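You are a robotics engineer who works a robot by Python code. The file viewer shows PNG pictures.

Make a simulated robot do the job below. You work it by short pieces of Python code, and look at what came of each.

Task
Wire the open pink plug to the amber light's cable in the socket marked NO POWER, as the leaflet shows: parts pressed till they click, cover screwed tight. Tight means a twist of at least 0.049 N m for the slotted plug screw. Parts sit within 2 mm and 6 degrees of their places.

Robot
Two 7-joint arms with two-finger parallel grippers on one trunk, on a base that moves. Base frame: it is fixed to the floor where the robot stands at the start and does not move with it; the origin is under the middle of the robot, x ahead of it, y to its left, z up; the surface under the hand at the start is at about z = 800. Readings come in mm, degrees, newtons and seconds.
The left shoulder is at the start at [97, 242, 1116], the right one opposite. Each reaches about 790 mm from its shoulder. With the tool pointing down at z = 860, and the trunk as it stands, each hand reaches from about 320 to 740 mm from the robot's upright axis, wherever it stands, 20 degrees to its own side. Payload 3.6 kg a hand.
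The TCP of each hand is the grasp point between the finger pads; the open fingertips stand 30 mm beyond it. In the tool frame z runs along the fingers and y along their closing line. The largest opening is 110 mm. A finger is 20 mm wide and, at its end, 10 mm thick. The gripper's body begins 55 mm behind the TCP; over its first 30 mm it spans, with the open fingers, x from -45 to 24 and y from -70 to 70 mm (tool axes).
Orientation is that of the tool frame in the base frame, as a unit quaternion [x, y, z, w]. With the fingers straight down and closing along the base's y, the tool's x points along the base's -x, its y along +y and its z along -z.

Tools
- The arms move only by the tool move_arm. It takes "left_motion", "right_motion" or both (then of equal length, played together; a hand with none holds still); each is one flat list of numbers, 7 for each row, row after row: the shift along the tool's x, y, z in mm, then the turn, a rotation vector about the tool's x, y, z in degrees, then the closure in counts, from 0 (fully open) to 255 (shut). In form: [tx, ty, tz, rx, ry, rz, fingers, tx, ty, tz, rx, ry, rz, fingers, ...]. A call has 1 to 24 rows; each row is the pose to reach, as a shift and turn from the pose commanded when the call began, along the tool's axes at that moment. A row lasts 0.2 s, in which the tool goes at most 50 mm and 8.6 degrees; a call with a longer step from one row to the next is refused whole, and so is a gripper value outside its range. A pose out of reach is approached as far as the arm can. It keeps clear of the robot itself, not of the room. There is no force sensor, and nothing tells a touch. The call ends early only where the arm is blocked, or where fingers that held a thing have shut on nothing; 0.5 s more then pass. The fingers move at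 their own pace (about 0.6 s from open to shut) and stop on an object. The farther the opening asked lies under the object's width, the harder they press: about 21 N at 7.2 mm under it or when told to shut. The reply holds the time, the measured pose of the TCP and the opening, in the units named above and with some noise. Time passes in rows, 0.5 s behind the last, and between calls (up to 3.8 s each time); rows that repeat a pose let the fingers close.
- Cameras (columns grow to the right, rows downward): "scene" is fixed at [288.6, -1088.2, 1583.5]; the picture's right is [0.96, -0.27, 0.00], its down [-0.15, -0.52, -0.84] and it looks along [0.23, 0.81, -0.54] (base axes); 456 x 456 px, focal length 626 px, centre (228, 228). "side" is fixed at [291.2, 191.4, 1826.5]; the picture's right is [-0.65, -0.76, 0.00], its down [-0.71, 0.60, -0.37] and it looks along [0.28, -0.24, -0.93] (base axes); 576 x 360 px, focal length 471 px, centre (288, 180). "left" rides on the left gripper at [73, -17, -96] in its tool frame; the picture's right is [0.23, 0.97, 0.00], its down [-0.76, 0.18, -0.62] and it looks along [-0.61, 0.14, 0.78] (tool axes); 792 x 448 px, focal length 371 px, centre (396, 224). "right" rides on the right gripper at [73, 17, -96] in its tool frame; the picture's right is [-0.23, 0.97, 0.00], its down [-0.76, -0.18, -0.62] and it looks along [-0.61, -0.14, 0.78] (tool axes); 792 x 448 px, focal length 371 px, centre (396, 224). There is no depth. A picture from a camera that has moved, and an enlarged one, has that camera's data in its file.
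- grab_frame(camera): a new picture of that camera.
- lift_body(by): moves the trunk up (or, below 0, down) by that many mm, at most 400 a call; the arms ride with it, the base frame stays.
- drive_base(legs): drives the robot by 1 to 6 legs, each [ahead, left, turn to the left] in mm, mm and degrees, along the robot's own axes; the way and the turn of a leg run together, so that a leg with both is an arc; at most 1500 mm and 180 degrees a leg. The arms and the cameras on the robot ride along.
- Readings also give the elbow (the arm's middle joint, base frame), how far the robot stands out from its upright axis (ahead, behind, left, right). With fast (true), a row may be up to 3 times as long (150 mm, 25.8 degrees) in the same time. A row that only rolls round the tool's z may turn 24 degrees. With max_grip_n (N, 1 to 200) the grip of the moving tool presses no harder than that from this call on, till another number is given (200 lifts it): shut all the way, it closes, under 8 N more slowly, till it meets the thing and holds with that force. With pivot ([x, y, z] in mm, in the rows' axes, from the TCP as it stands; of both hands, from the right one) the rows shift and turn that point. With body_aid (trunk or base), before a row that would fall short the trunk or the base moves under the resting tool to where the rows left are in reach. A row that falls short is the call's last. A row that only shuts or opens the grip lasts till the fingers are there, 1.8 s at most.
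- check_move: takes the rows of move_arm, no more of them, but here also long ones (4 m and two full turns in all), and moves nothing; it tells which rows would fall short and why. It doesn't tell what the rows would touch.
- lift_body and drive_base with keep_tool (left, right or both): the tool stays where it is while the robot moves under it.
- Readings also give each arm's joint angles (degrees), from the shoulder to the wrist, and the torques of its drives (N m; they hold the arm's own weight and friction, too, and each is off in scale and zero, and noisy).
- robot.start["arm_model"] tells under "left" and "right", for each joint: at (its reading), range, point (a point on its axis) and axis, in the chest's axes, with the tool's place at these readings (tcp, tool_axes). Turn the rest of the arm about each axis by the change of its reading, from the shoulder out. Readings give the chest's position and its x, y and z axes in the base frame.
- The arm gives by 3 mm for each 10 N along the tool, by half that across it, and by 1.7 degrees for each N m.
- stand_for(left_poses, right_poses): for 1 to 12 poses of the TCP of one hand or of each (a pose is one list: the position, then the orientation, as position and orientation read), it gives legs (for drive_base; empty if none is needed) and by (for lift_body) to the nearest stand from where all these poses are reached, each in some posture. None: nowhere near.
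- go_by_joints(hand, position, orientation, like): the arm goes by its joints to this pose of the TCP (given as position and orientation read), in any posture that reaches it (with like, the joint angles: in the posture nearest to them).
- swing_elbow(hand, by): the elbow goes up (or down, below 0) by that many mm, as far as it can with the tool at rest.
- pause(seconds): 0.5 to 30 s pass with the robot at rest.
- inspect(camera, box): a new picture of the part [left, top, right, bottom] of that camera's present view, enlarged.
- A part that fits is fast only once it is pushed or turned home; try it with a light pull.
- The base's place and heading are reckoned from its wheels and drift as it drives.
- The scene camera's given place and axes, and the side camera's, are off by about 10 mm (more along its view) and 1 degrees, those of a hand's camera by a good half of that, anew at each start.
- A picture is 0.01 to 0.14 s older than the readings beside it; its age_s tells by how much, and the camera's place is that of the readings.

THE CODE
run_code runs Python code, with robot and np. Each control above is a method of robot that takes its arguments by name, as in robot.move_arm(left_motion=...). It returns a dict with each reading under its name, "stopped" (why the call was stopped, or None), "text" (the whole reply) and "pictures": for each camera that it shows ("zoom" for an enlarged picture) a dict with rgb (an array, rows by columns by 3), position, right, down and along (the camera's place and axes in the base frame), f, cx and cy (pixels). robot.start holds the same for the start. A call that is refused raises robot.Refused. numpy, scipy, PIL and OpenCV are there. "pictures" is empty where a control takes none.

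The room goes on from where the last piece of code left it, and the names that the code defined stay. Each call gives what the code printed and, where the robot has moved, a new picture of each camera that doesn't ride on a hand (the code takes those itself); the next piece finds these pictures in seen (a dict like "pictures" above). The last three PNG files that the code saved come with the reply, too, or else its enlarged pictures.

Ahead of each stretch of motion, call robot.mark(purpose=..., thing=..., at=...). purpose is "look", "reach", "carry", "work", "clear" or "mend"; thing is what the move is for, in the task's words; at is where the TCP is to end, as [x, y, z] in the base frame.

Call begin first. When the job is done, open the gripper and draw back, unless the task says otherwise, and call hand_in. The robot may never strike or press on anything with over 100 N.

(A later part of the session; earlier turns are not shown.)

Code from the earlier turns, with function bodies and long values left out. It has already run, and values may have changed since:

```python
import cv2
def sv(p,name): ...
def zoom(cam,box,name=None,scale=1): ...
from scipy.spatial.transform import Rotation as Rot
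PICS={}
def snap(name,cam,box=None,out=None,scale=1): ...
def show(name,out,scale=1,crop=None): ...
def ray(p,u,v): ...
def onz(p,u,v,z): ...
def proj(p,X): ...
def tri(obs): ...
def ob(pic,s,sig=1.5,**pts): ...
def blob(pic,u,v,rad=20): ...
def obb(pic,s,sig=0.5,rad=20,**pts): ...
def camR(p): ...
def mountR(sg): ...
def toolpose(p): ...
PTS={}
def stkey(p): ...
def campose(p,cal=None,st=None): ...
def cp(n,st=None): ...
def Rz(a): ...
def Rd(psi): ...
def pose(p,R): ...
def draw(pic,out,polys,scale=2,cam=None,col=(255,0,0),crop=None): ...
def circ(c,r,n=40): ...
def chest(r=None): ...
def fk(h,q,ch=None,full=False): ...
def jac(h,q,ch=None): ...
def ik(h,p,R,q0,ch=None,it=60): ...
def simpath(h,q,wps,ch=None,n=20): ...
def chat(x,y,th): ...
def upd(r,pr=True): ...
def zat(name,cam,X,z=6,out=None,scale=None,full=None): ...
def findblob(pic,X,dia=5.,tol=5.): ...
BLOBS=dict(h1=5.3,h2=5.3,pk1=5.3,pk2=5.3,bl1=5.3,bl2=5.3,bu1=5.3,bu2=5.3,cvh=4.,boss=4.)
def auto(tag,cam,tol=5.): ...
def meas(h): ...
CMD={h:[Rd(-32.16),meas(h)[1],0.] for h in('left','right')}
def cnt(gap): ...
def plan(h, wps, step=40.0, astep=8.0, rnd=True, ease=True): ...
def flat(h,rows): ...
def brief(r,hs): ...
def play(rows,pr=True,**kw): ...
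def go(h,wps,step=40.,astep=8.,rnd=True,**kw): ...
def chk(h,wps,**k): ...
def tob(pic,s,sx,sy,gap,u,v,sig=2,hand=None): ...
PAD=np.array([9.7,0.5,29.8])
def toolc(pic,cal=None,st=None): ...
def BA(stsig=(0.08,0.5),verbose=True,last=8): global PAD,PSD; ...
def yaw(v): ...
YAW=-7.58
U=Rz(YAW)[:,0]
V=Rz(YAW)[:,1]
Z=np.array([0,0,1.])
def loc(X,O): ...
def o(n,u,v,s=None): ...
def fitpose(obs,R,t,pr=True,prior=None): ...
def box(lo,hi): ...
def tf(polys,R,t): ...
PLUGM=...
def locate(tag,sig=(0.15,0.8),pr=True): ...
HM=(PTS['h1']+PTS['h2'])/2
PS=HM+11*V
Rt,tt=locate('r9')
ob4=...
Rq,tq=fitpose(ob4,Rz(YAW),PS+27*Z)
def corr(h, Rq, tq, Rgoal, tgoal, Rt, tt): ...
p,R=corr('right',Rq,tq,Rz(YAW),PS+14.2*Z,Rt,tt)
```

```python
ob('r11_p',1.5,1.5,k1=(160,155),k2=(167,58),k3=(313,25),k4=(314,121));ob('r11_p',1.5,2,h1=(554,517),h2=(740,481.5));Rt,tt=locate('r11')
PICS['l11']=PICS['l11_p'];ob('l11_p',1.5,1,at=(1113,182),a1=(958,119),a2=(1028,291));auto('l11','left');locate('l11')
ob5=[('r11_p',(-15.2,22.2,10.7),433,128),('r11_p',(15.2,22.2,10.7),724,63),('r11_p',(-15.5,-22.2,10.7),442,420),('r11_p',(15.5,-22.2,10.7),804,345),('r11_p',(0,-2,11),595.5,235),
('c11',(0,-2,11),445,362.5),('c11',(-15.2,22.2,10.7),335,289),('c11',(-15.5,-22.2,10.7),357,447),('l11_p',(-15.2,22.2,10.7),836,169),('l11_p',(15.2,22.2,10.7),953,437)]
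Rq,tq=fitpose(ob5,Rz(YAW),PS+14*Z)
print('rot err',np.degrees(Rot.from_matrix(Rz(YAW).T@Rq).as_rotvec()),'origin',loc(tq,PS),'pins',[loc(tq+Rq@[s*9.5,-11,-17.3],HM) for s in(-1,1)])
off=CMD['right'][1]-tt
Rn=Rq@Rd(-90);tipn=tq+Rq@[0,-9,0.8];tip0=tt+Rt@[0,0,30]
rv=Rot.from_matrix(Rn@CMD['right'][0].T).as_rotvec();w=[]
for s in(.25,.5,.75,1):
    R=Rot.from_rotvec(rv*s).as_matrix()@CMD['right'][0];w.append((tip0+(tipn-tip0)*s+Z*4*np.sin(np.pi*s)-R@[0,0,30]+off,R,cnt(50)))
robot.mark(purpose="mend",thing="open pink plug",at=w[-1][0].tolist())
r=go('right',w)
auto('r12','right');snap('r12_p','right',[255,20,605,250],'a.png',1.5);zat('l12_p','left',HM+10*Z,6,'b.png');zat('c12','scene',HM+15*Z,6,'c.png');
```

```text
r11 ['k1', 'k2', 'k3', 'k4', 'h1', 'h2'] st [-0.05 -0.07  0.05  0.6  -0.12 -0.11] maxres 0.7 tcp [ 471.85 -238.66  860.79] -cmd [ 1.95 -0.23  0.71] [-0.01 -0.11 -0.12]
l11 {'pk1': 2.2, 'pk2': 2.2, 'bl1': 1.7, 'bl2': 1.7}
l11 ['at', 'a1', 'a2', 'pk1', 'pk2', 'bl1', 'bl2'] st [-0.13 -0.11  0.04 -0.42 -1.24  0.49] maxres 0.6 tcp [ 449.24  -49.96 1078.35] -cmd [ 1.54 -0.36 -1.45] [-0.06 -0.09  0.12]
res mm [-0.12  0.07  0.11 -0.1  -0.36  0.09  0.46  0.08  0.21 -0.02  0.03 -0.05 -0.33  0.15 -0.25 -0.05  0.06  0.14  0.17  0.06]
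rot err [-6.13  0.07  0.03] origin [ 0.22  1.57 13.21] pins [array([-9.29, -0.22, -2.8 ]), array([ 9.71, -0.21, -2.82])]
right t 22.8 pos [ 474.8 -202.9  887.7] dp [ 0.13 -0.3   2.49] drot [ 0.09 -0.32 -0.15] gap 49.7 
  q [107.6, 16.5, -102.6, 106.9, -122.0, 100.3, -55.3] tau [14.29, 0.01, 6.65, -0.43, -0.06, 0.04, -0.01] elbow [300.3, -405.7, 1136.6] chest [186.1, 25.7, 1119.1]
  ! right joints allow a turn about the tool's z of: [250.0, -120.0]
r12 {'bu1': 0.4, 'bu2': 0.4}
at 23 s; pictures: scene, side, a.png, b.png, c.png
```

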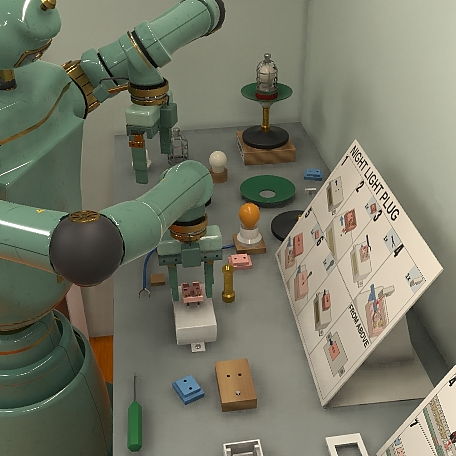

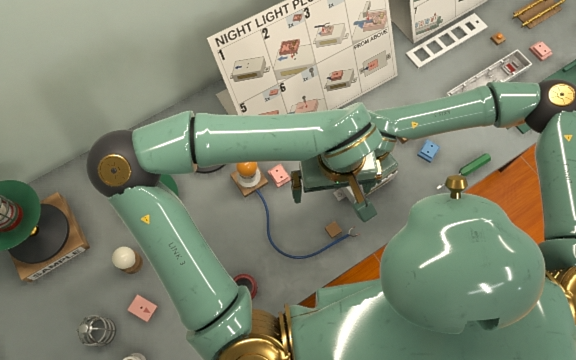

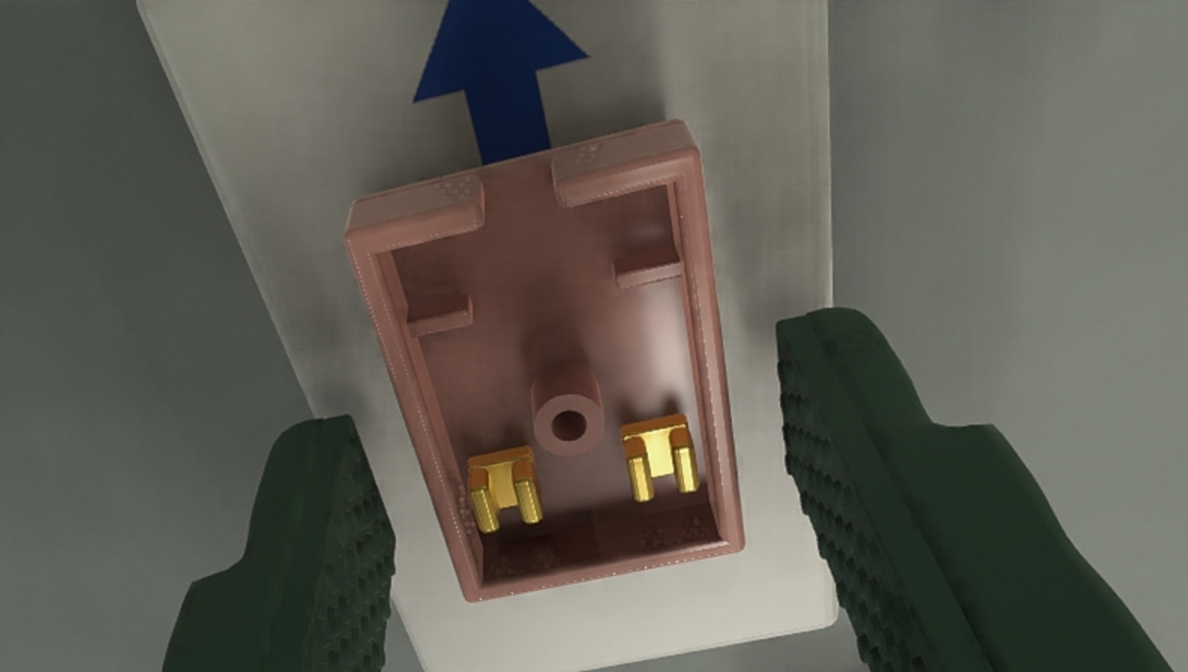

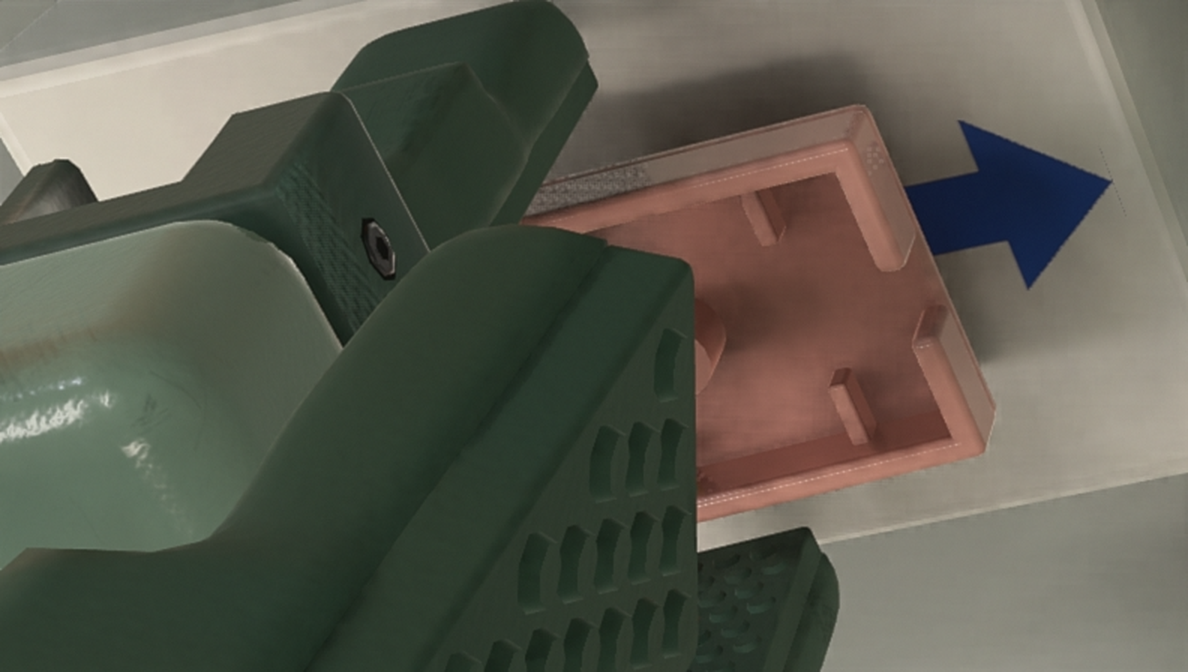

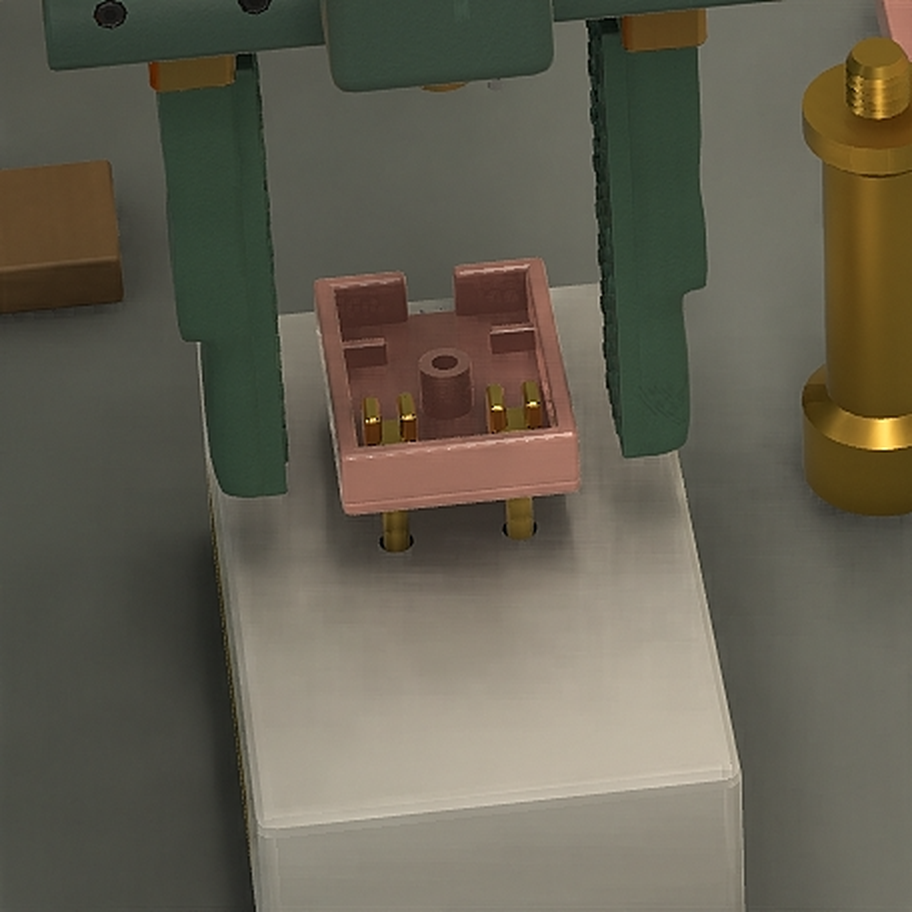

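```python
ob('r12_p',1.5,1,a1=(412,103),a2=(591,57));tob('c12',2,-1,-1,49.9,286,493,1,'r12');tob('c12',2,-1,1,49.9,623,458,1,'r12')
Rt,tt=locate('r12')
print('tip in plug',Rq.T@(tt+Rt@[0,0,30]-tq),np.degrees(Rot.from_matrix(Rq.T@Rt@Rd(-90).T).as_rotvec()))
print('scene check',[proj(cp('c12'),tt+Rt@[-PAD[0],s*(24.95+PAD[1]),PAD[2]])*2 for s in(-1,1)])
e=Rq.T@(tt+Rt@[0,0,30]-tq);assert abs(e[0])<2
sh=-e[0]*Rq[:,0]
robot.mark(purpose="work",thing="open pink plug",at=(HM+2*V+32*Z).tolist())
p0,R0_=CMD['right'][1].copy(),CMD['right'][0]
rows=[(p0+sh,R0_,cnt(44)),(p0+sh,R0_,255)]
def goal(hh): 
    p,R=corr('right',Rq,tq,Rz(YAW),PS+hh*Z,Rt,tt+sh);return (p+sh,R,255)
rows+=[goal(h) for h in(13.5,11,7,3,0,-3,-5)]
r=play({'right':rows})
snap('r13','right');snap('r13_p','right',[255,20,605,250],'a.png',1.5);zat('l13_p','left',HM+10*Z,6,'b.png');zat('c13','scene',HM+15*Z,6,'c.png');
draw('c13','c.png',tf(PLUGM[:6]+PLUGM[8:],Rz(YAW),PS))
```

```text
r12 ['bu1', 'bu2', 'a1', 'a2'] st [-0.02  0.    0.07  0.09  0.26 -0.2 ] maxres 0.7 tcp [ 475.94 -203.    886.38] -cmd [ 1.27 -0.4   1.17] [-0.02 -0.24 -0.05]
tip in plug [-0.54 -9.3   1.24] [ 0.01 -0.23 -0.08]
scene check [array([285.78, 494.32]), array([624.59, 458.31])]
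right t 25.6 pos [ 475.5 -205.6  873. ] dp [1.21 1.95 6.82] drot [-0.1  -0.24 -0.12] gap 35.3 
  q [103.7, 20.5, -100.9, 107.2, -121.1, 95.3, -56.6] tau [10.07, -0.59, 2.98, -0.24, 0.3, -0.06, 0.01] elbow [286.6, -419.7, 1115.2] chest [185.5, 26.3, 1119.2]
  ! right joints allow a turn about the tool's z of: [250.0, -120.0]
at 26 s; pictures: scene, side, a.png, b.png, c.png
```

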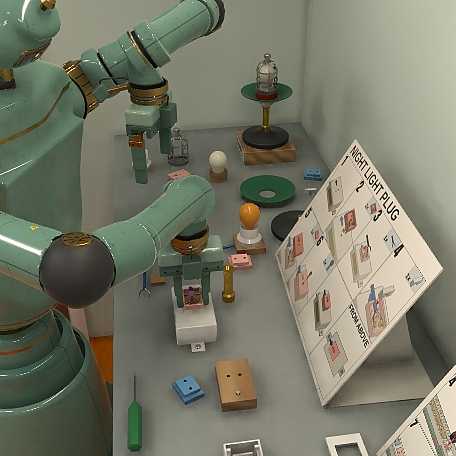

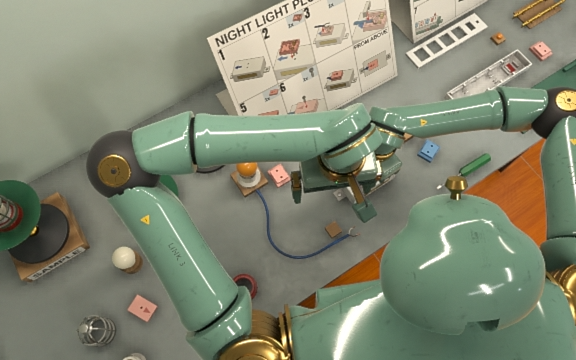

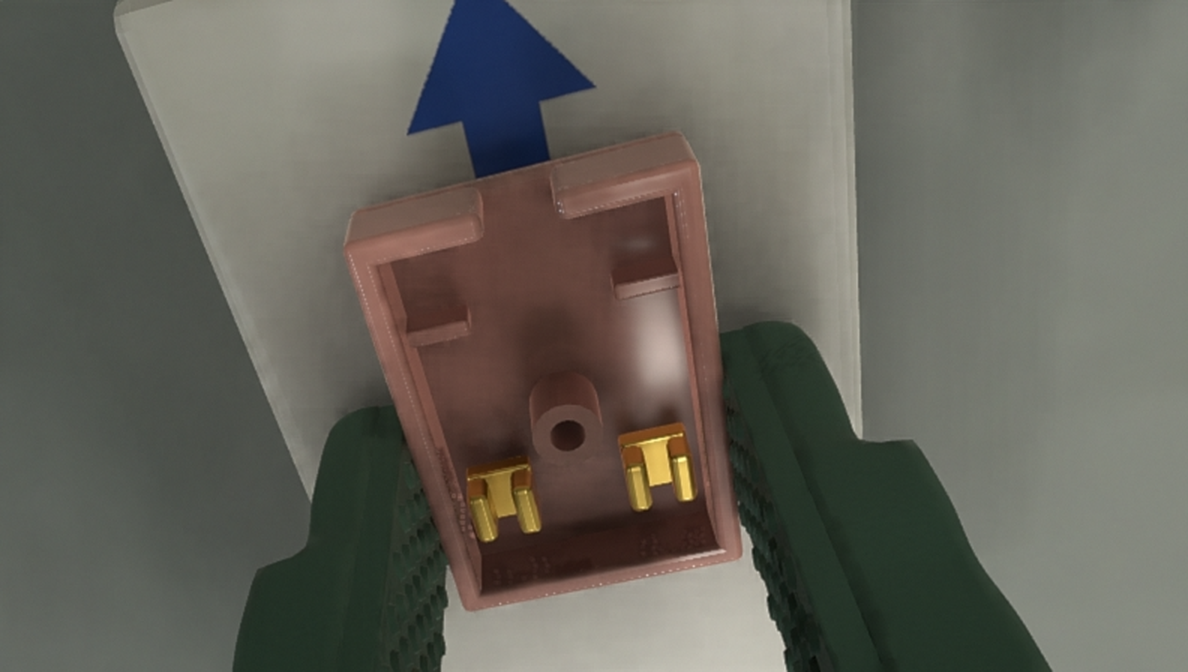

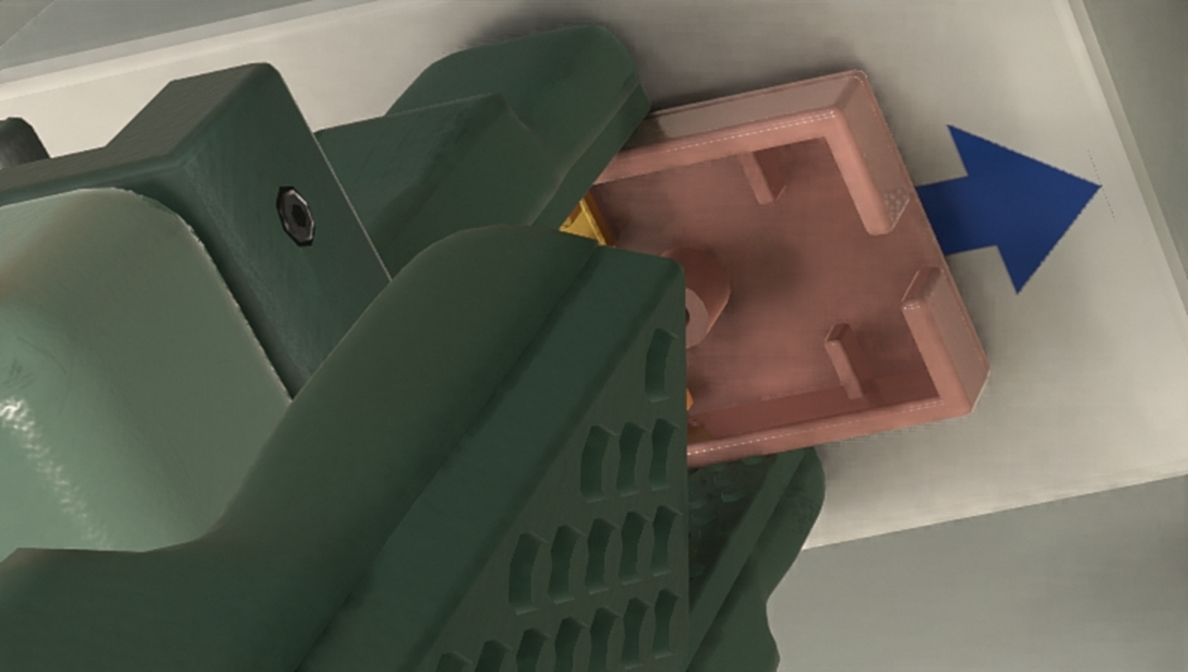

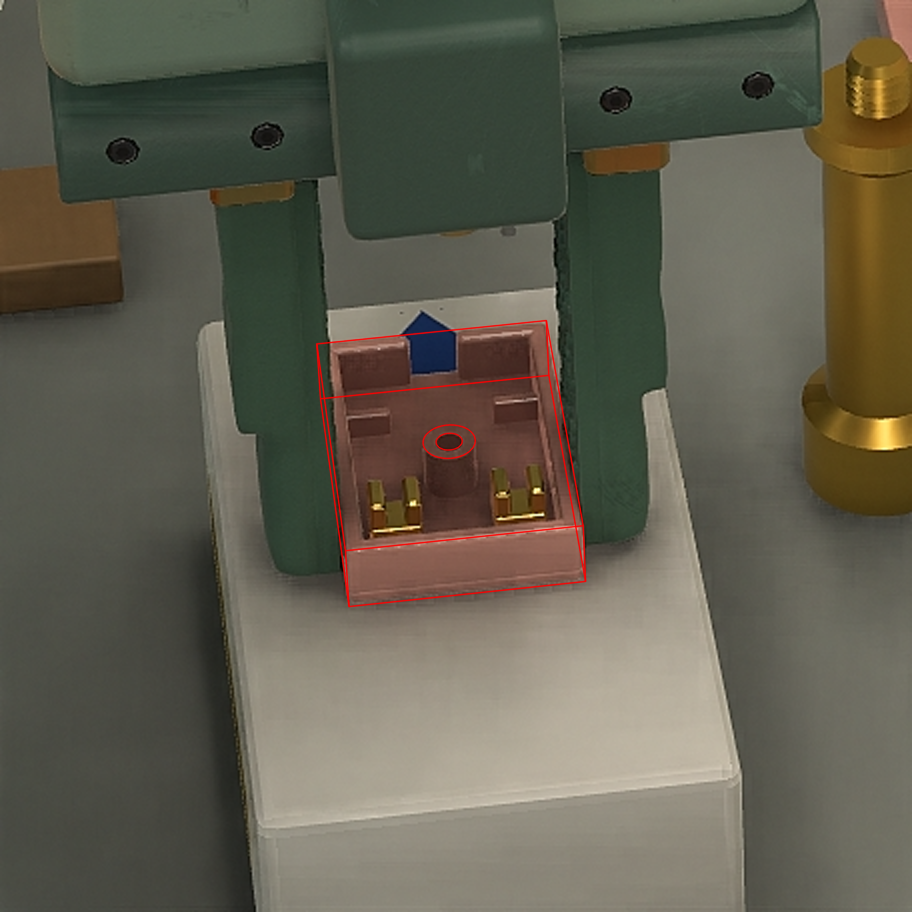

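```python
def track(n0,n1,u,v,r=18,S=25):
    A=cv2.cvtColor(np.asarray(PICS[n0]['rgb']).astype(np.uint8),cv2.COLOR_RGB2GRAY).astype(np.float32);B=cv2.cvtColor(np.asarray(PICS[n1]['rgb']).astype(np.uint8),cv2.COLOR_RGB2GRAY).astype(np.float32)
    u,v=int(u),int(v);du,dv=PICS[n1]['cx']-PICS[n0]['cx'],PICS[n1]['cy']-PICS[n0]['cy'];u1,v1=u+int(round(du)),v+int(round(dv))
    T=A[v-r:v+r+1,u-r:u+r+1];M=cv2.matchTemplate(B[v1-r-S:v1+r+S+1,u1-r-S:u1+r+S+1],T,cv2.TM_CCOEFF_NORMED);j,i=np.unravel_index(M.argmax(),M.shape)
    sub=lambda a,b,c:(a-c)/(2*(a-2*b+c))
    return np.array([i+sub(*M[j,i-1:i+2])-S+round(du)-du,j+sub(*M[j-1:j+2,i])-S+round(dv)-dv]),M.max()
r=play({'right':[goal(-1.5),goal(1.3)]})
zat('c14','scene',HM+15*Z,6,'c.png');print(track('c13','c14',224,225),track('c13','c14',307,52))
```

```text
right t 26.3 pos [ 475.3 -208.8  873.4] dp [ 1.4   3.7  19.95] drot [-0.6   0.02  0.06] gap 35.6 
  q [101.1, 24.0, -98.4, 106.7, -118.1, 92.0, -59.5] tau [0.29, 1.72, -6.12, -1.47, -0.99, -0.34, -0.09] elbow [270.2, -430.6, 1104.5] chest [183.5, 28.5, 1118.8]
  ! right joints allow a turn about the tool's z of: [260.0, -120.0]
(array([-0.  ,  0.12]), np.float32(0.92821723)) (array([ 5.95, 24.28]), np.float32(0.63948923))
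at 26 s; pictures: scene, side, c.png
```

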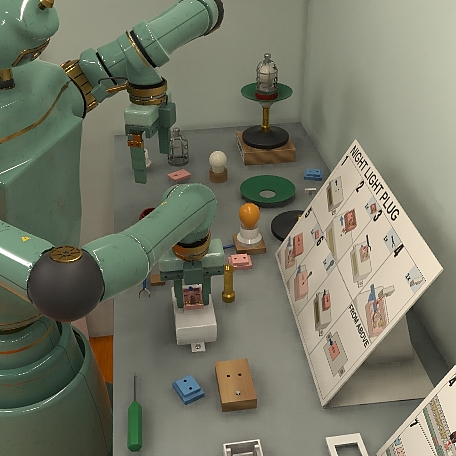

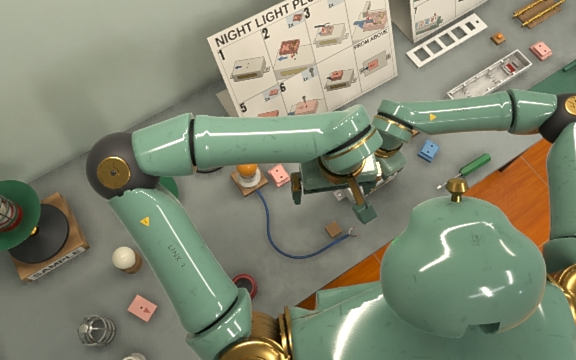

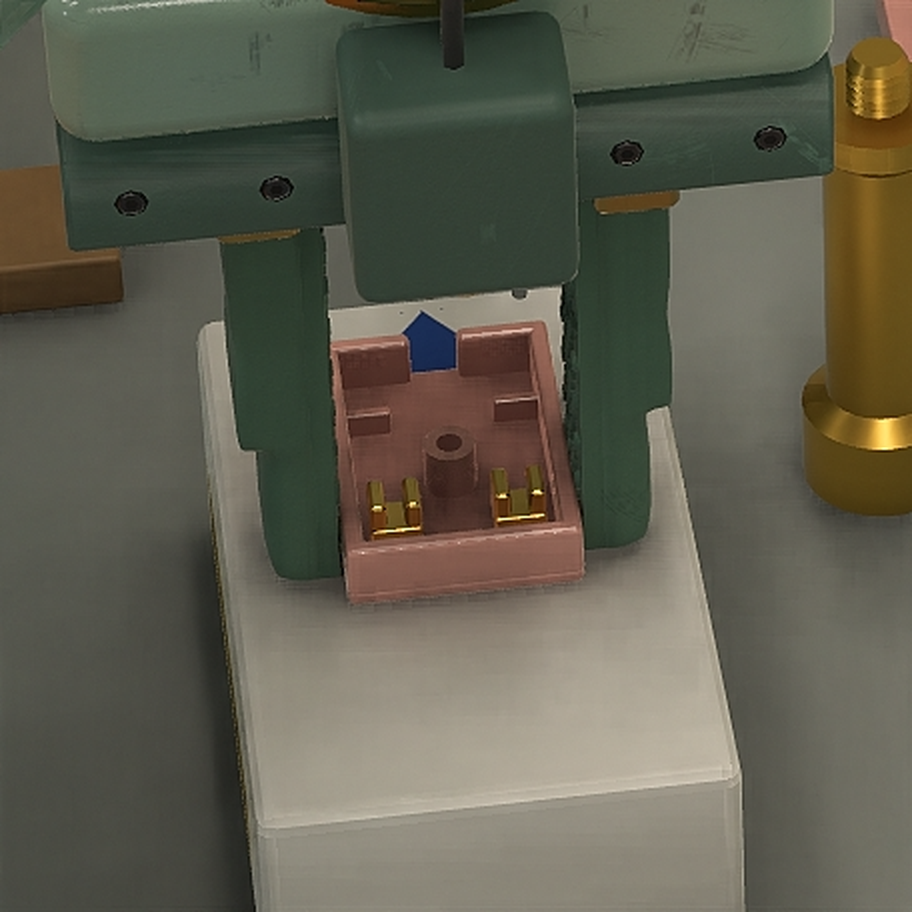

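```python
def corr(c,Rq,tq,Rgoal,tgoal,Rt,tt):
    # c: the commanded (R,p) that went with the measurement
    D=Rgoal@Rq.T;tn=D@(tt-tq)+tgoal
    return c[1]+(tn-tt),D@c[0]
del goal
p,R=CMD['right'][1].copy(),CMD['right'][0];print(p,rows[-1][0])
pn=np.array([474.2,-210.0,rows[-1][0][2]+5])
r=play({'right':[(p+(pn-p)*.5,R,255),(pn,R,255),(pn+1.6*Z,R,255)]})
zat('c15','scene',HM+15*Z,6,'c.png');print(track('c13','c15',224,225),track('c14','c15',313,77))
```

```text
[ 473.9  -212.5   853.45] [ 474.29 -207.55  866.18]
right t 27.0 pos [ 475.3 -208.8  873.5] dp [1.1  1.2  0.72] drot [-0.68  0.1   0.15] gap 35.5 
  q [101.5, 24.0, -98.3, 107.5, -118.2, 92.2, -58.8] tau [15.18, -0.65, 7.44, 0.92, 0.67, 0.04, 0.06] elbow [272.7, -432.1, 1104.2] chest [187.6, 24.8, 1117.9]
  ! right joints allow a turn about the tool's z of: [260.0, -120.0]
(array([-0.03,  0.04]), np.float32(0.9261035)) (array([0.07, 0.13]), np.float32(0.89925134))
at 27 s; pictures: scene, side, c.png
```

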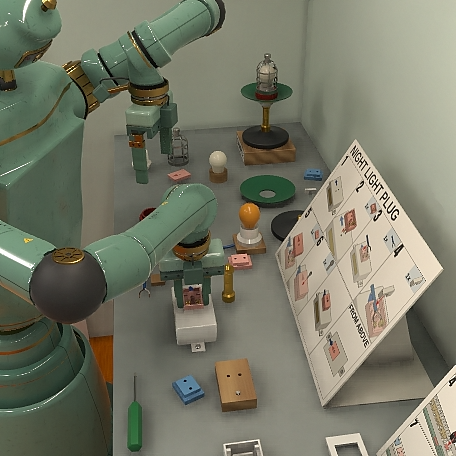

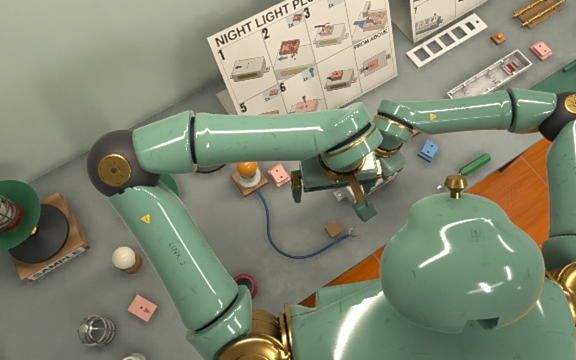

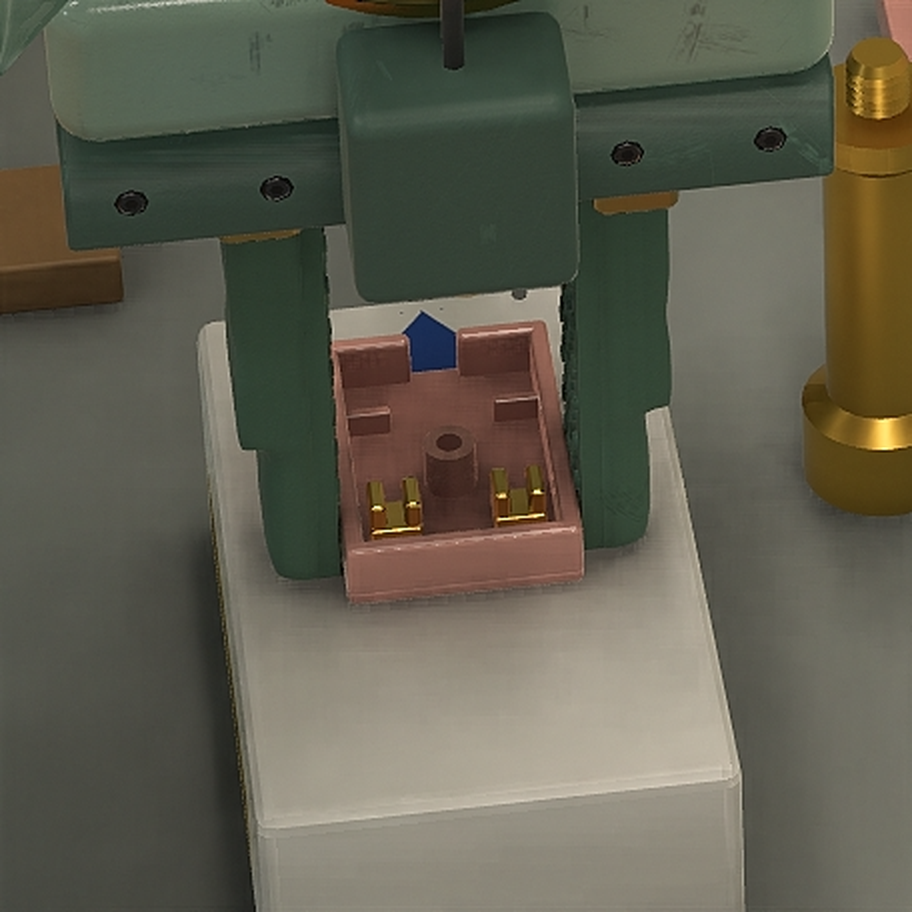

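```python
for k in['w1','w2','sj','se','k1','k2','k3','k4']: print(k,PTS[k])
ax=PTS['se']-(PTS['w1']+PTS['w2'])/2;print(yaw(ax),np.degrees(np.arcsin(ax[2]/np.linalg.norm(ax))),yaw(PTS['k2']-PTS['k1']))
def Rx(a): return Rot.from_euler('x',a,degrees=True).as_matrix()
Rcab=Rz(YAW)@Rx(5.5)@Rd(90)
tip=PTS['k2']-11*U+13*V;tip[2]=826
hov=tip-Rcab@[0,0,30]
Rt,tt=toolc('l11');CMD['left']=[CMD['left'][0],tt.copy(),0.]
p,R=CMD['right'][1].copy(),CMD['right'][0]
robot.mark(purpose="clear",thing="open pink plug",at=[365,-320,960])
r=play({'right':[(p-1.2*Z,R,cnt(50))]},pr=False)
rr=plan('right',[(p+45*Z,R,cnt(50)),([365,-320,960],Rd(-40),cnt(50))],step=25)
ll=plan('left',[([440,-30,1040],Rd(10),cnt(60)),(hov+60*Z,Rd(78),cnt(18)),(hov,Rcab,cnt(18))])
print(len(rr),len(ll))
robot.mark(purpose="reach",thing="amber light's cable",at=hov.tolist())
r=play({'right':rr,'left':ll})
PTS['boss2']=PS-2*V+11*Z;BLOBS['boss2']=4.;BLOBS.pop('h1');BLOBS.pop('h2');PTS['bh1']=PTS['bh2']-19*U;BLOBS['bh1']=BLOBS['bh2']=5.5
auto('l16','left');locate('l16');auto('r16','right');locate('r16');auto('c16','scene');show('l16','a.png');show('r16','c.png')
zat('l16_p','left',PTS['sj']+[0,10,0],2.3,'b.png');
```

```text
w1 [ 388.71 -111.91  800.47]
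w2 [ 407.32 -115.45  800.5 ]
sj [402.37 -89.76 803.31]
se [410.17 -48.33 807.39]
k1 [418.15 -82.78 808.49]
k2 [421.56 -55.64 808.46]
k3 [448.63 -59.03 808.5 ]
k4 [445.12 -86.2  808.51]
79.46315822748083 5.93045726541522 82.83209297278552
11 17
right t 32.4 pos [ 363.6 -319.9  961.7] dp [-1.4  0.1  1.7] drot [ 0.   -0.    0.12] gap 50.5 
  q [122.6, 50.6, -105.6, 127.0, -110.2, 99.5, -128.8] tau [11.87, -1.29, 5.8, -1.66, 0.15, 0.03, -0.08] elbow [129.7, -490.7, 1184.0] chest [187.0, 25.5, 1119.5]
left t 32.4 pos [412.3 -43.8 857.1] dp [0.31 0.35 1.24] drot [-0.21  0.13  0.12] gap 18.0 
  q [101.9, 18.7, -104.5, 131.9, -126.9, 99.8, 17.5] tau [16.95, 0.72, 5.48, 1.85, 0.01, -0.02, -0.07] elbow [627.3, 117.0, 1105.0] chest [187.0, 25.5, 1119.5]
  ! left joints allow a turn about the tool's z of: [90.0, -180.0]
  ! right joints allow a turn about the tool's z of: [330.0, -40.0]
l16 {}
l16 [] st [0. 0. 0. 0. 0. 0.] maxres None tcp [411.49 -41.27 856.23] -cmd [-0.51  2.88  0.37] [-0.1   0.25  0.12]
r16 {'bu1': 1.4, 'bu2': 1.4, 'boss2': 2.1, 'bh1': 1.3, 'bh2': 1.4}
r16 ['bu1', 'bu2', 'boss2', 'bh1', 'bh2'] st [-0.03 -0.08  0.05  0.09  1.32  0.21] maxres 1.2 tcp [ 365.12 -320.42  960.31] -cmd [ 0.12 -0.42  0.31] [-0.17 -0.03  0.11]
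c16 {'bu1': 0.1, 'bu2': 0.1, 'boss2': 0.1, 'bh1': 0.1, 'bh2': 0.0}
at 32 s; pictures: scene, side, a.png, c.png, b.png
```

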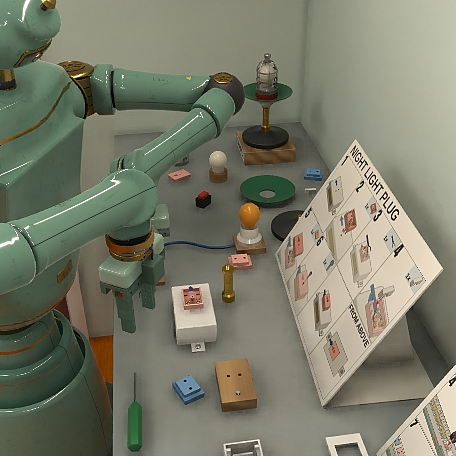

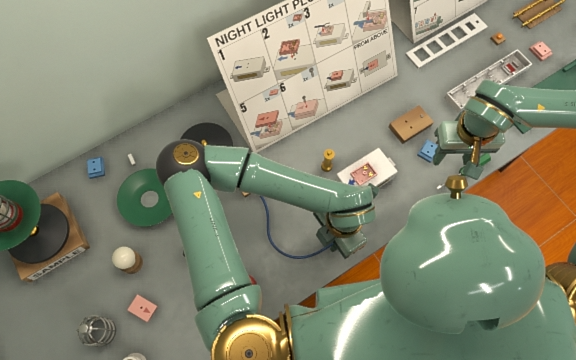

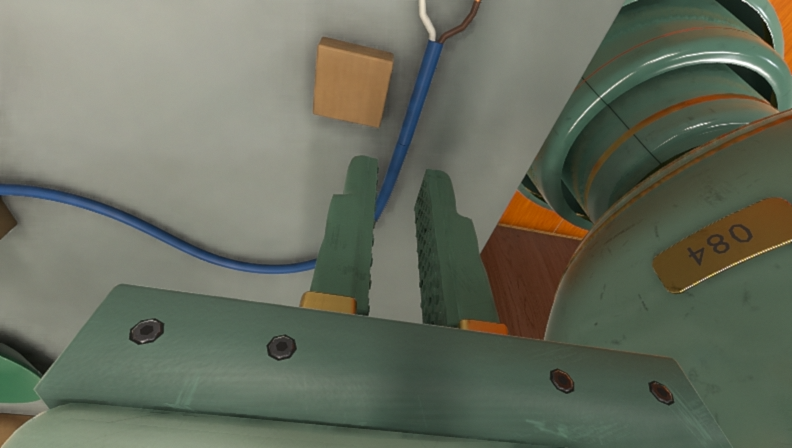

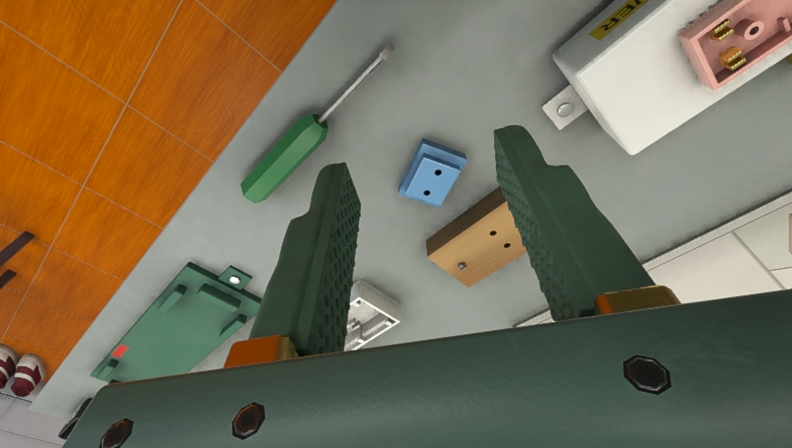

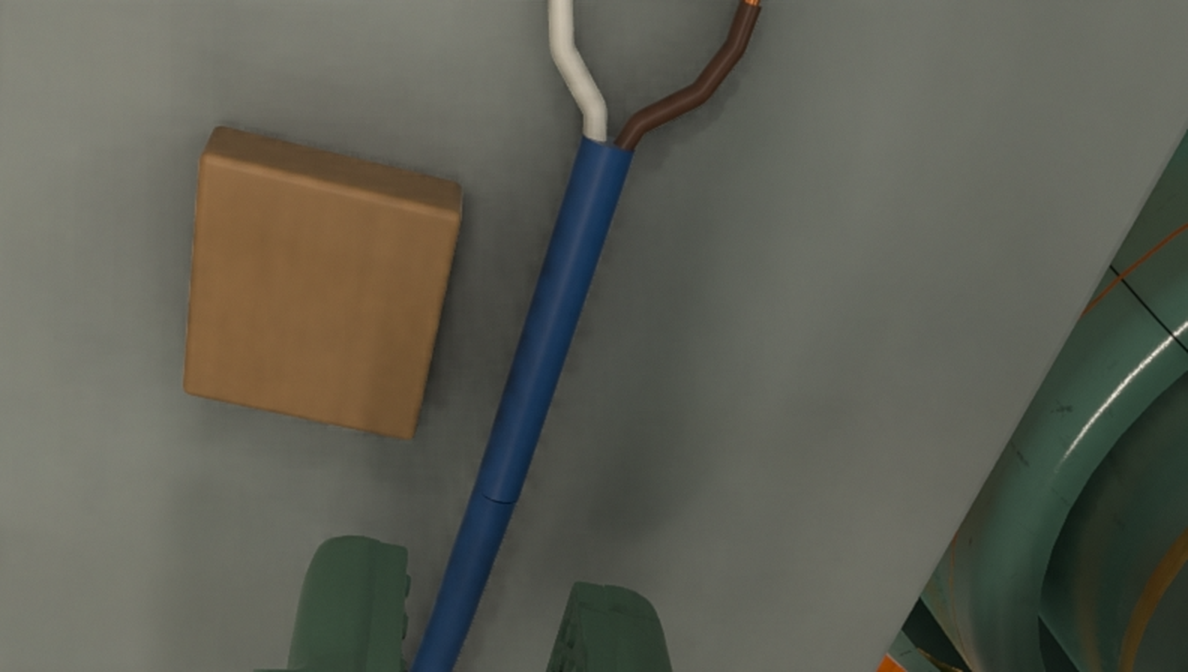

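```python
ob('l16_p',1.5,1.5,k1=(461,219),k2=(412,439),k3=(183,392),k4=(201,157),sj=(608,143),se=(497,493));ob('l16_p',1.5,2,w1i=(750,4))
tob('l16_p',1.5,1,-1,18,407,546,1.5);tob('l16_p',1.5,1,1,18,575,581,1.5)
ob('r9_p',1.5,1.5,w1=(55,412),w2=(158,394),w1i=(59,373),w2i=(161,354))
ob('s1_cable',2,1.5,w1=(773,292),w2=(716,207),w1i=(734,312),w2i=(679,227),sj=(637,308),se=(446,416))
BA(stsig=(0.15,0.8),last=3)
HM=(PTS['h1']+PTS['h2'])/2;PS=HM+11*V;print(HM,loc(PTS['boss2'],PS),PTS['b1f'])
K=PTS['k2'].copy();K[2]=PTS['b1f'][2]
for k in['w1','w2','w1i','w2i','sj','se','k1','k2']: print(k,loc(PTS[k],K))
Rt,tt=toolc('l16');print('tip',loc(tt+Rt@[0,0,30],K),tt-CMD['left'][1],np.degrees(Rot.from_matrix(Rt@CMD['left'][0].T).as_rotvec()))
def cl(pic,rows_,cols):
    im=np.asarray(PICS[pic]['rgb']).astype(int);m=(im[...,2]-im[...,0]>25)&(im[...,2]-im[...,1]>12);out=[]
    for v in rows_:
        x=np.nonzero(m[v,cols[0]:cols[1]])[0]
        if len(x): out.append((x.mean()+cols[0]+.5,v+.5))
    return out
A_=cl('c0_cable',range(120,240,1),(120,175))
for u,v in cl('l16',range(150,200,10),(370,420)):
    X,e=min((tri([(cp('l16'),u,v),(cp('c0_cable'),*a)]) for a in A_),key=lambda z:z[1][0]);print(loc(onz(cp('l16'),u,v,808.5),K))
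B_=[(400,440),(350,466),(300,495)]
for uv in B_: print('side',loc(onz(*o('s1_cable',*uv),808.5),K))
print('dia',np.linalg.norm(onz(*o('l16_p',477,488),807.4)-onz(*o('l16_p',518,499),807.4)))
```

```text
cost 139.72522717150366 516 pad [ 9.72  0.86 29.78]
scene [ -0.51  -0.22   0.65   8.19 -12.31   5.08] sd [0.05 0.08 0.08 1.57 1.14 1.53]
side [-0.16  0.44  0.24 -1.91  3.61  6.4 ] sd [0.13 0.07 0.06 1.37 2.42 1.34]
left [-0.07 -0.25  0.52  0.11 -3.45 -7.4 ] sd [0.12 0.1  0.07 0.29 0.35 0.3 ]
right [-0.42 -0.07  0.36 -9.54 -1.21 10.73] sd [0.09 0.07 0.06 0.2  0.23 0.21]
r12_bu1 [ 0.05 -0.01  0.04 -0.07  0.43 -0.11] tcp shift [-0.    0.49 -0.19]
r16_bu1 [ 0.1  -0.06  0.01  0.11  0.86 -0.09] tcp shift [ 0.21  1.03 -0.13]
l16_p [-0.12 -0.03 -0.01  0.42 -1.75  0.28] tcp shift [ 0.48 -1.94  0.08]
tool [ 0.24  0.01 -0.24 -0.15 -0.19 -0.09 -0.37  0.18  0.5   0.15  0.34 -0.2  -0.31  0.03 -0.32  0.09 -0.59  0.1  -0.8   0.33  0.37  0.12 -0.06  0.53  0.15  0.39
 -0.63 -0.27  0.19 -0.42 -0.02  0.23  0.85 -1.35  0.14 -0.07  0.15 -0.58 -0.07  0.17 -0.15 -0.04 -0.36  0.39  0.88 -0.23  0.13  0.48 -0.06 -0.48]
[ 475.28 -209.35  840.93] [-0.14 -2.56 11.57] [ 468.2  -430.21  799.13]
w1 [-25.14 -60.12   1.21]
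w2 [ -6.21 -61.17   1.25]
w1i [-24.68 -51.63   2.02]
w2i [ -5.79 -52.69   2.15]
sj [-14.38 -36.35   3.89]
se [-12.13   5.72   7.91]
k1 [  0.05 -27.21   9.29]
k2 [0.   0.   9.22]
tip [-10.98  13.32  27.31] [-0.02  0.94  0.45] [-0.22  0.22  0.11]
[-11.3    8.7    9.37]
[-11.17  14.08   9.37]
[-10.81  19.76   9.37]
[-10.21  25.76   9.37]
[-9.82 31.99  9.37]
side [-11.34  15.47   9.37]
side [-10.28  25.86   9.37]
side [-9.68 36.53  9.37]
dia 5.416678694082141
at 32 s; pictures: none, as the robot has not moved
```

```python
off=CMD['left'][1]-tt;R=CMD['left'][0]
def at(O,u,v,z): return O+u*U+v*V+z*Z
def tcp(tip,R): return tip-R@[0,0,30]+off
pts=[(-11,13.3,20),(-11,13.3,11),(-11,13.3,5.5),(-15,13.3,4.5),(-20.5,13,4.5),(-21.2,10,4.2),(-21.2,2,3.6),(-21.2,-5,3.0),(-21.2,-7.7,2.8)]
rows=[(tcp(at(K,*q),R),R,cnt(18)) for q in pts]
robot.mark(purpose="reach",thing="amber light's cable",at=rows[-1][0].tolist())
r=play({'left':rows})
snap('l17','left',out='a.png');snap('l17_p','left',[230,0,600,210],'b.png',1.5);zat('s17','side',K,6,'c.png');
```

```text
left t 34.6 pos [398.7 -62.2 832.3] dp [-0.27  1.56  0.96] drot [-0.21  0.13  0.12] gap 18.0 
  q [98.6, 13.6, -106.4, 127.0, -129.6, 98.5, 19.1] tau [16.13, 0.09, 5.2, 1.85, -0.08, -0.12, -0.12] elbow [617.4, 94.2, 1082.8] chest [187.1, 25.6, 1119.5]
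  ! left joints allow a turn about the tool's z of: [100.0, -180.0]
at 35 s; pictures: scene, side, a.png, b.png, c.png
```

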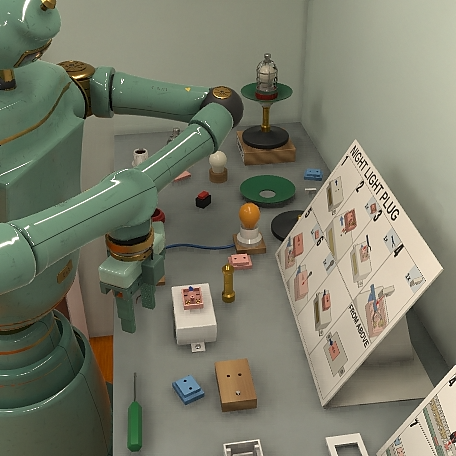

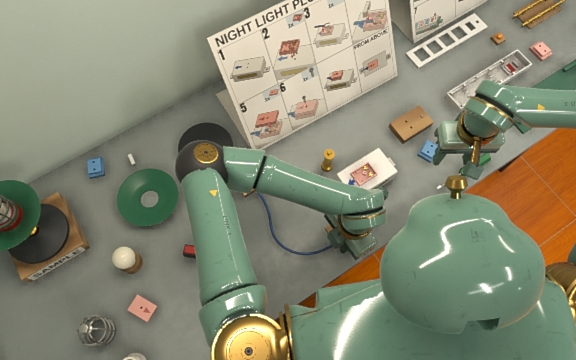

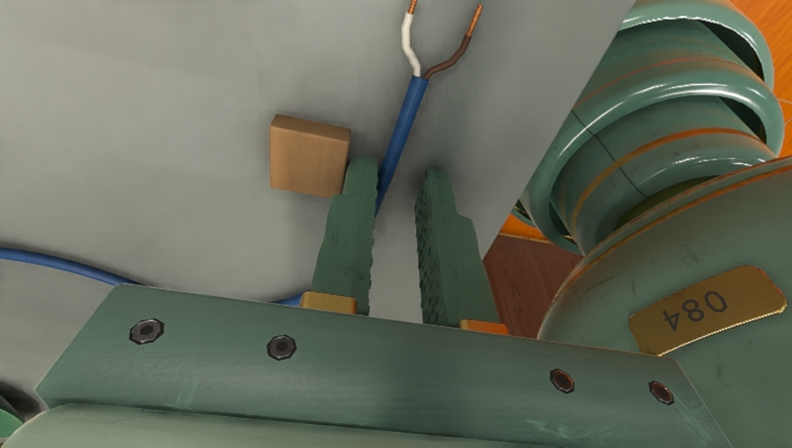

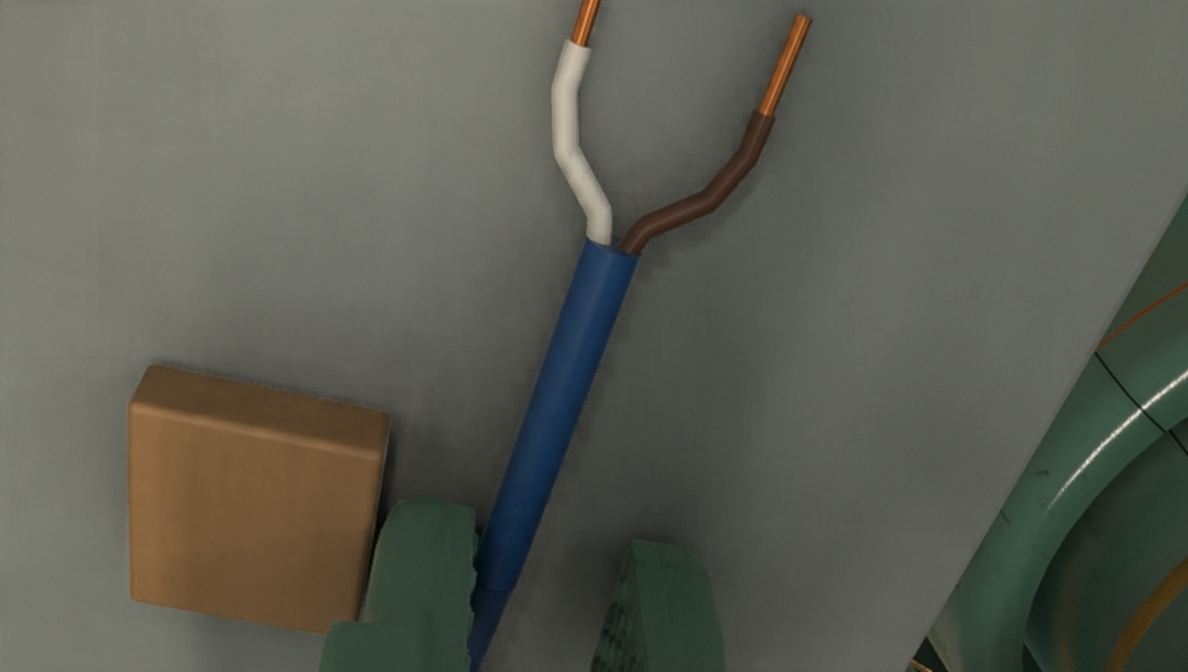

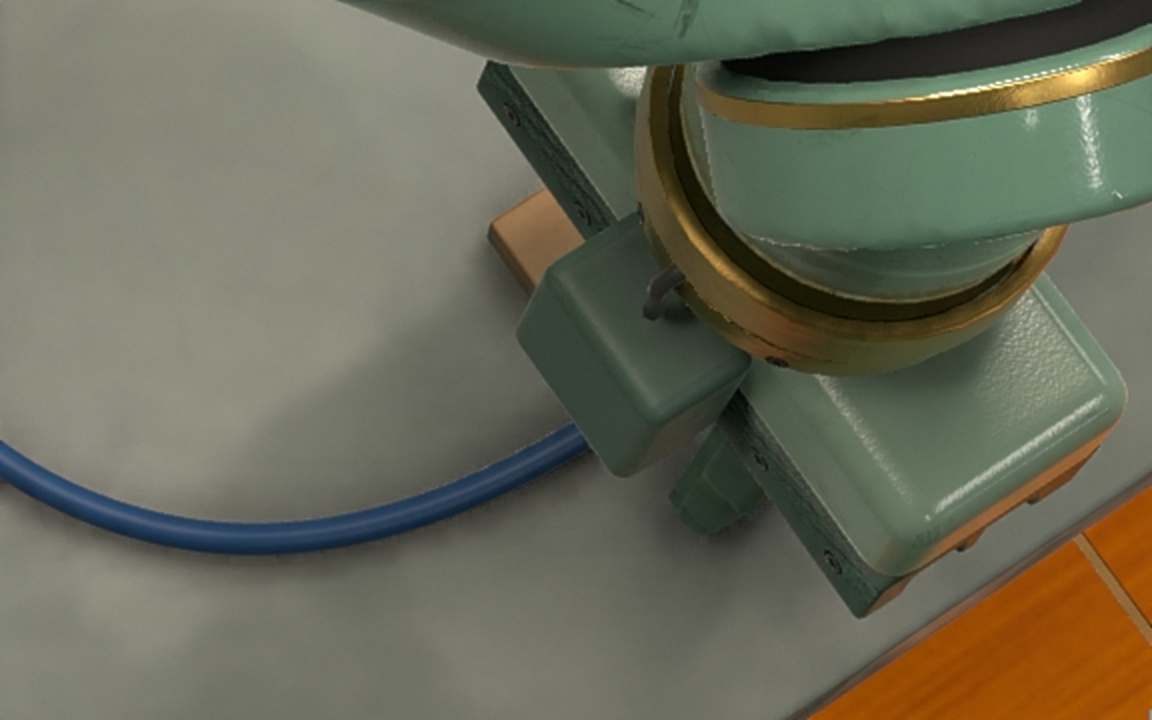

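```python
ob('l17_p',1.5,1.5,k1=(384,457),k3=(130,600),k4=(130,403));Rt,tt=locate('l17')
W1,W2,W1i,W2i,SJ,SE=(-9.5,-24.5,0),(9.5,-24.5,0),(-9.5,-16,0),(9.5,-16,0),(0,0,0),(0,42.3,0)
Rc,tc=fitpose([('l17_p',W1,805,17),('l17_p',W1i,765,115),('l17_p',W2i,579,45),('l17_p',SJ,613,246),('l17_p',SE,494,584)],Rz(YAW)@Rx(5.5),PTS['sj']-10*V,prior=np.array([.03,.1,0,0,0,.1]))
print(loc(tc,K),np.degrees(Rot.from_matrix(Rz(YAW).T@Rc).as_rotvec()),'tip in cable',Rc.T@(tt+Rt@[0,0,30]-tc),'tip',loc(tt+Rt@[0,0,30],K),'w',loc(tc+Rc@W1,K),loc(tc+Rc@SE,K))
```

```text
l17 ['k1', 'k3', 'k4'] st [ 0.04 -0.04  0.05  0.3   0.32  0.4 ] maxres 0.8 tcp [398.78 -62.09 829.97] -cmd [-0.19  1.67 -1.38] [-0.19  0.01  0.1 ]
res mm [ 0.    0.01  0.05 -0.07 -0.09 -0.01  0.09  0.09 -0.05 -0.01  0.    0.   -0.   -0.   -0.   -0.19]
[-19.4  -52.23   2.  ] [ 5.51 -0.25 -5.39] tip in cable [-6.3  44.43 -5.33] tip [-21.46  -7.1    0.97] w [-31.15 -75.62  -0.35] [-15.44 -10.31   6.06]
at 35 s; pictures: none, as the robot has not moved
```

```python
pts=[(-25,-7.2,3.2),(-30,-6.5,3.2),(-27,-7,3.2),(-23,-10,3.2),(-22.5,-17,3.1),(-22.5,-22.5,3.0)]
rows=[(tcp(at(K,*q),R),R,cnt(18)) for q in pts]
robot.mark(purpose="reach",thing="amber light's cable",at=rows[-1][0].tolist())
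r=play({'left':rows})
snap('l18','left',out='a.png');snap('l18_p','left',[230,0,640,232],'b.png',1.5);
```

```text
left t 36.4 pos [396.2 -78.  832.4] dp [0.47 0.26 0.86] drot [-0.21  0.13  0.12] gap 18.0 
  q [98.6, 11.4, -105.8, 124.0, -128.7, 98.5, 18.2] tau [17.61, 0.76, 5.71, 2.56, -0.02, -0.03, -0.1] elbow [610.9, 83.4, 1087.4] chest [187.0, 25.5, 1119.5]
  ! left joints allow a turn about the tool's z of: [200.0, -180.0]
at 36 s; pictures: scene, side, a.png, b.png
```

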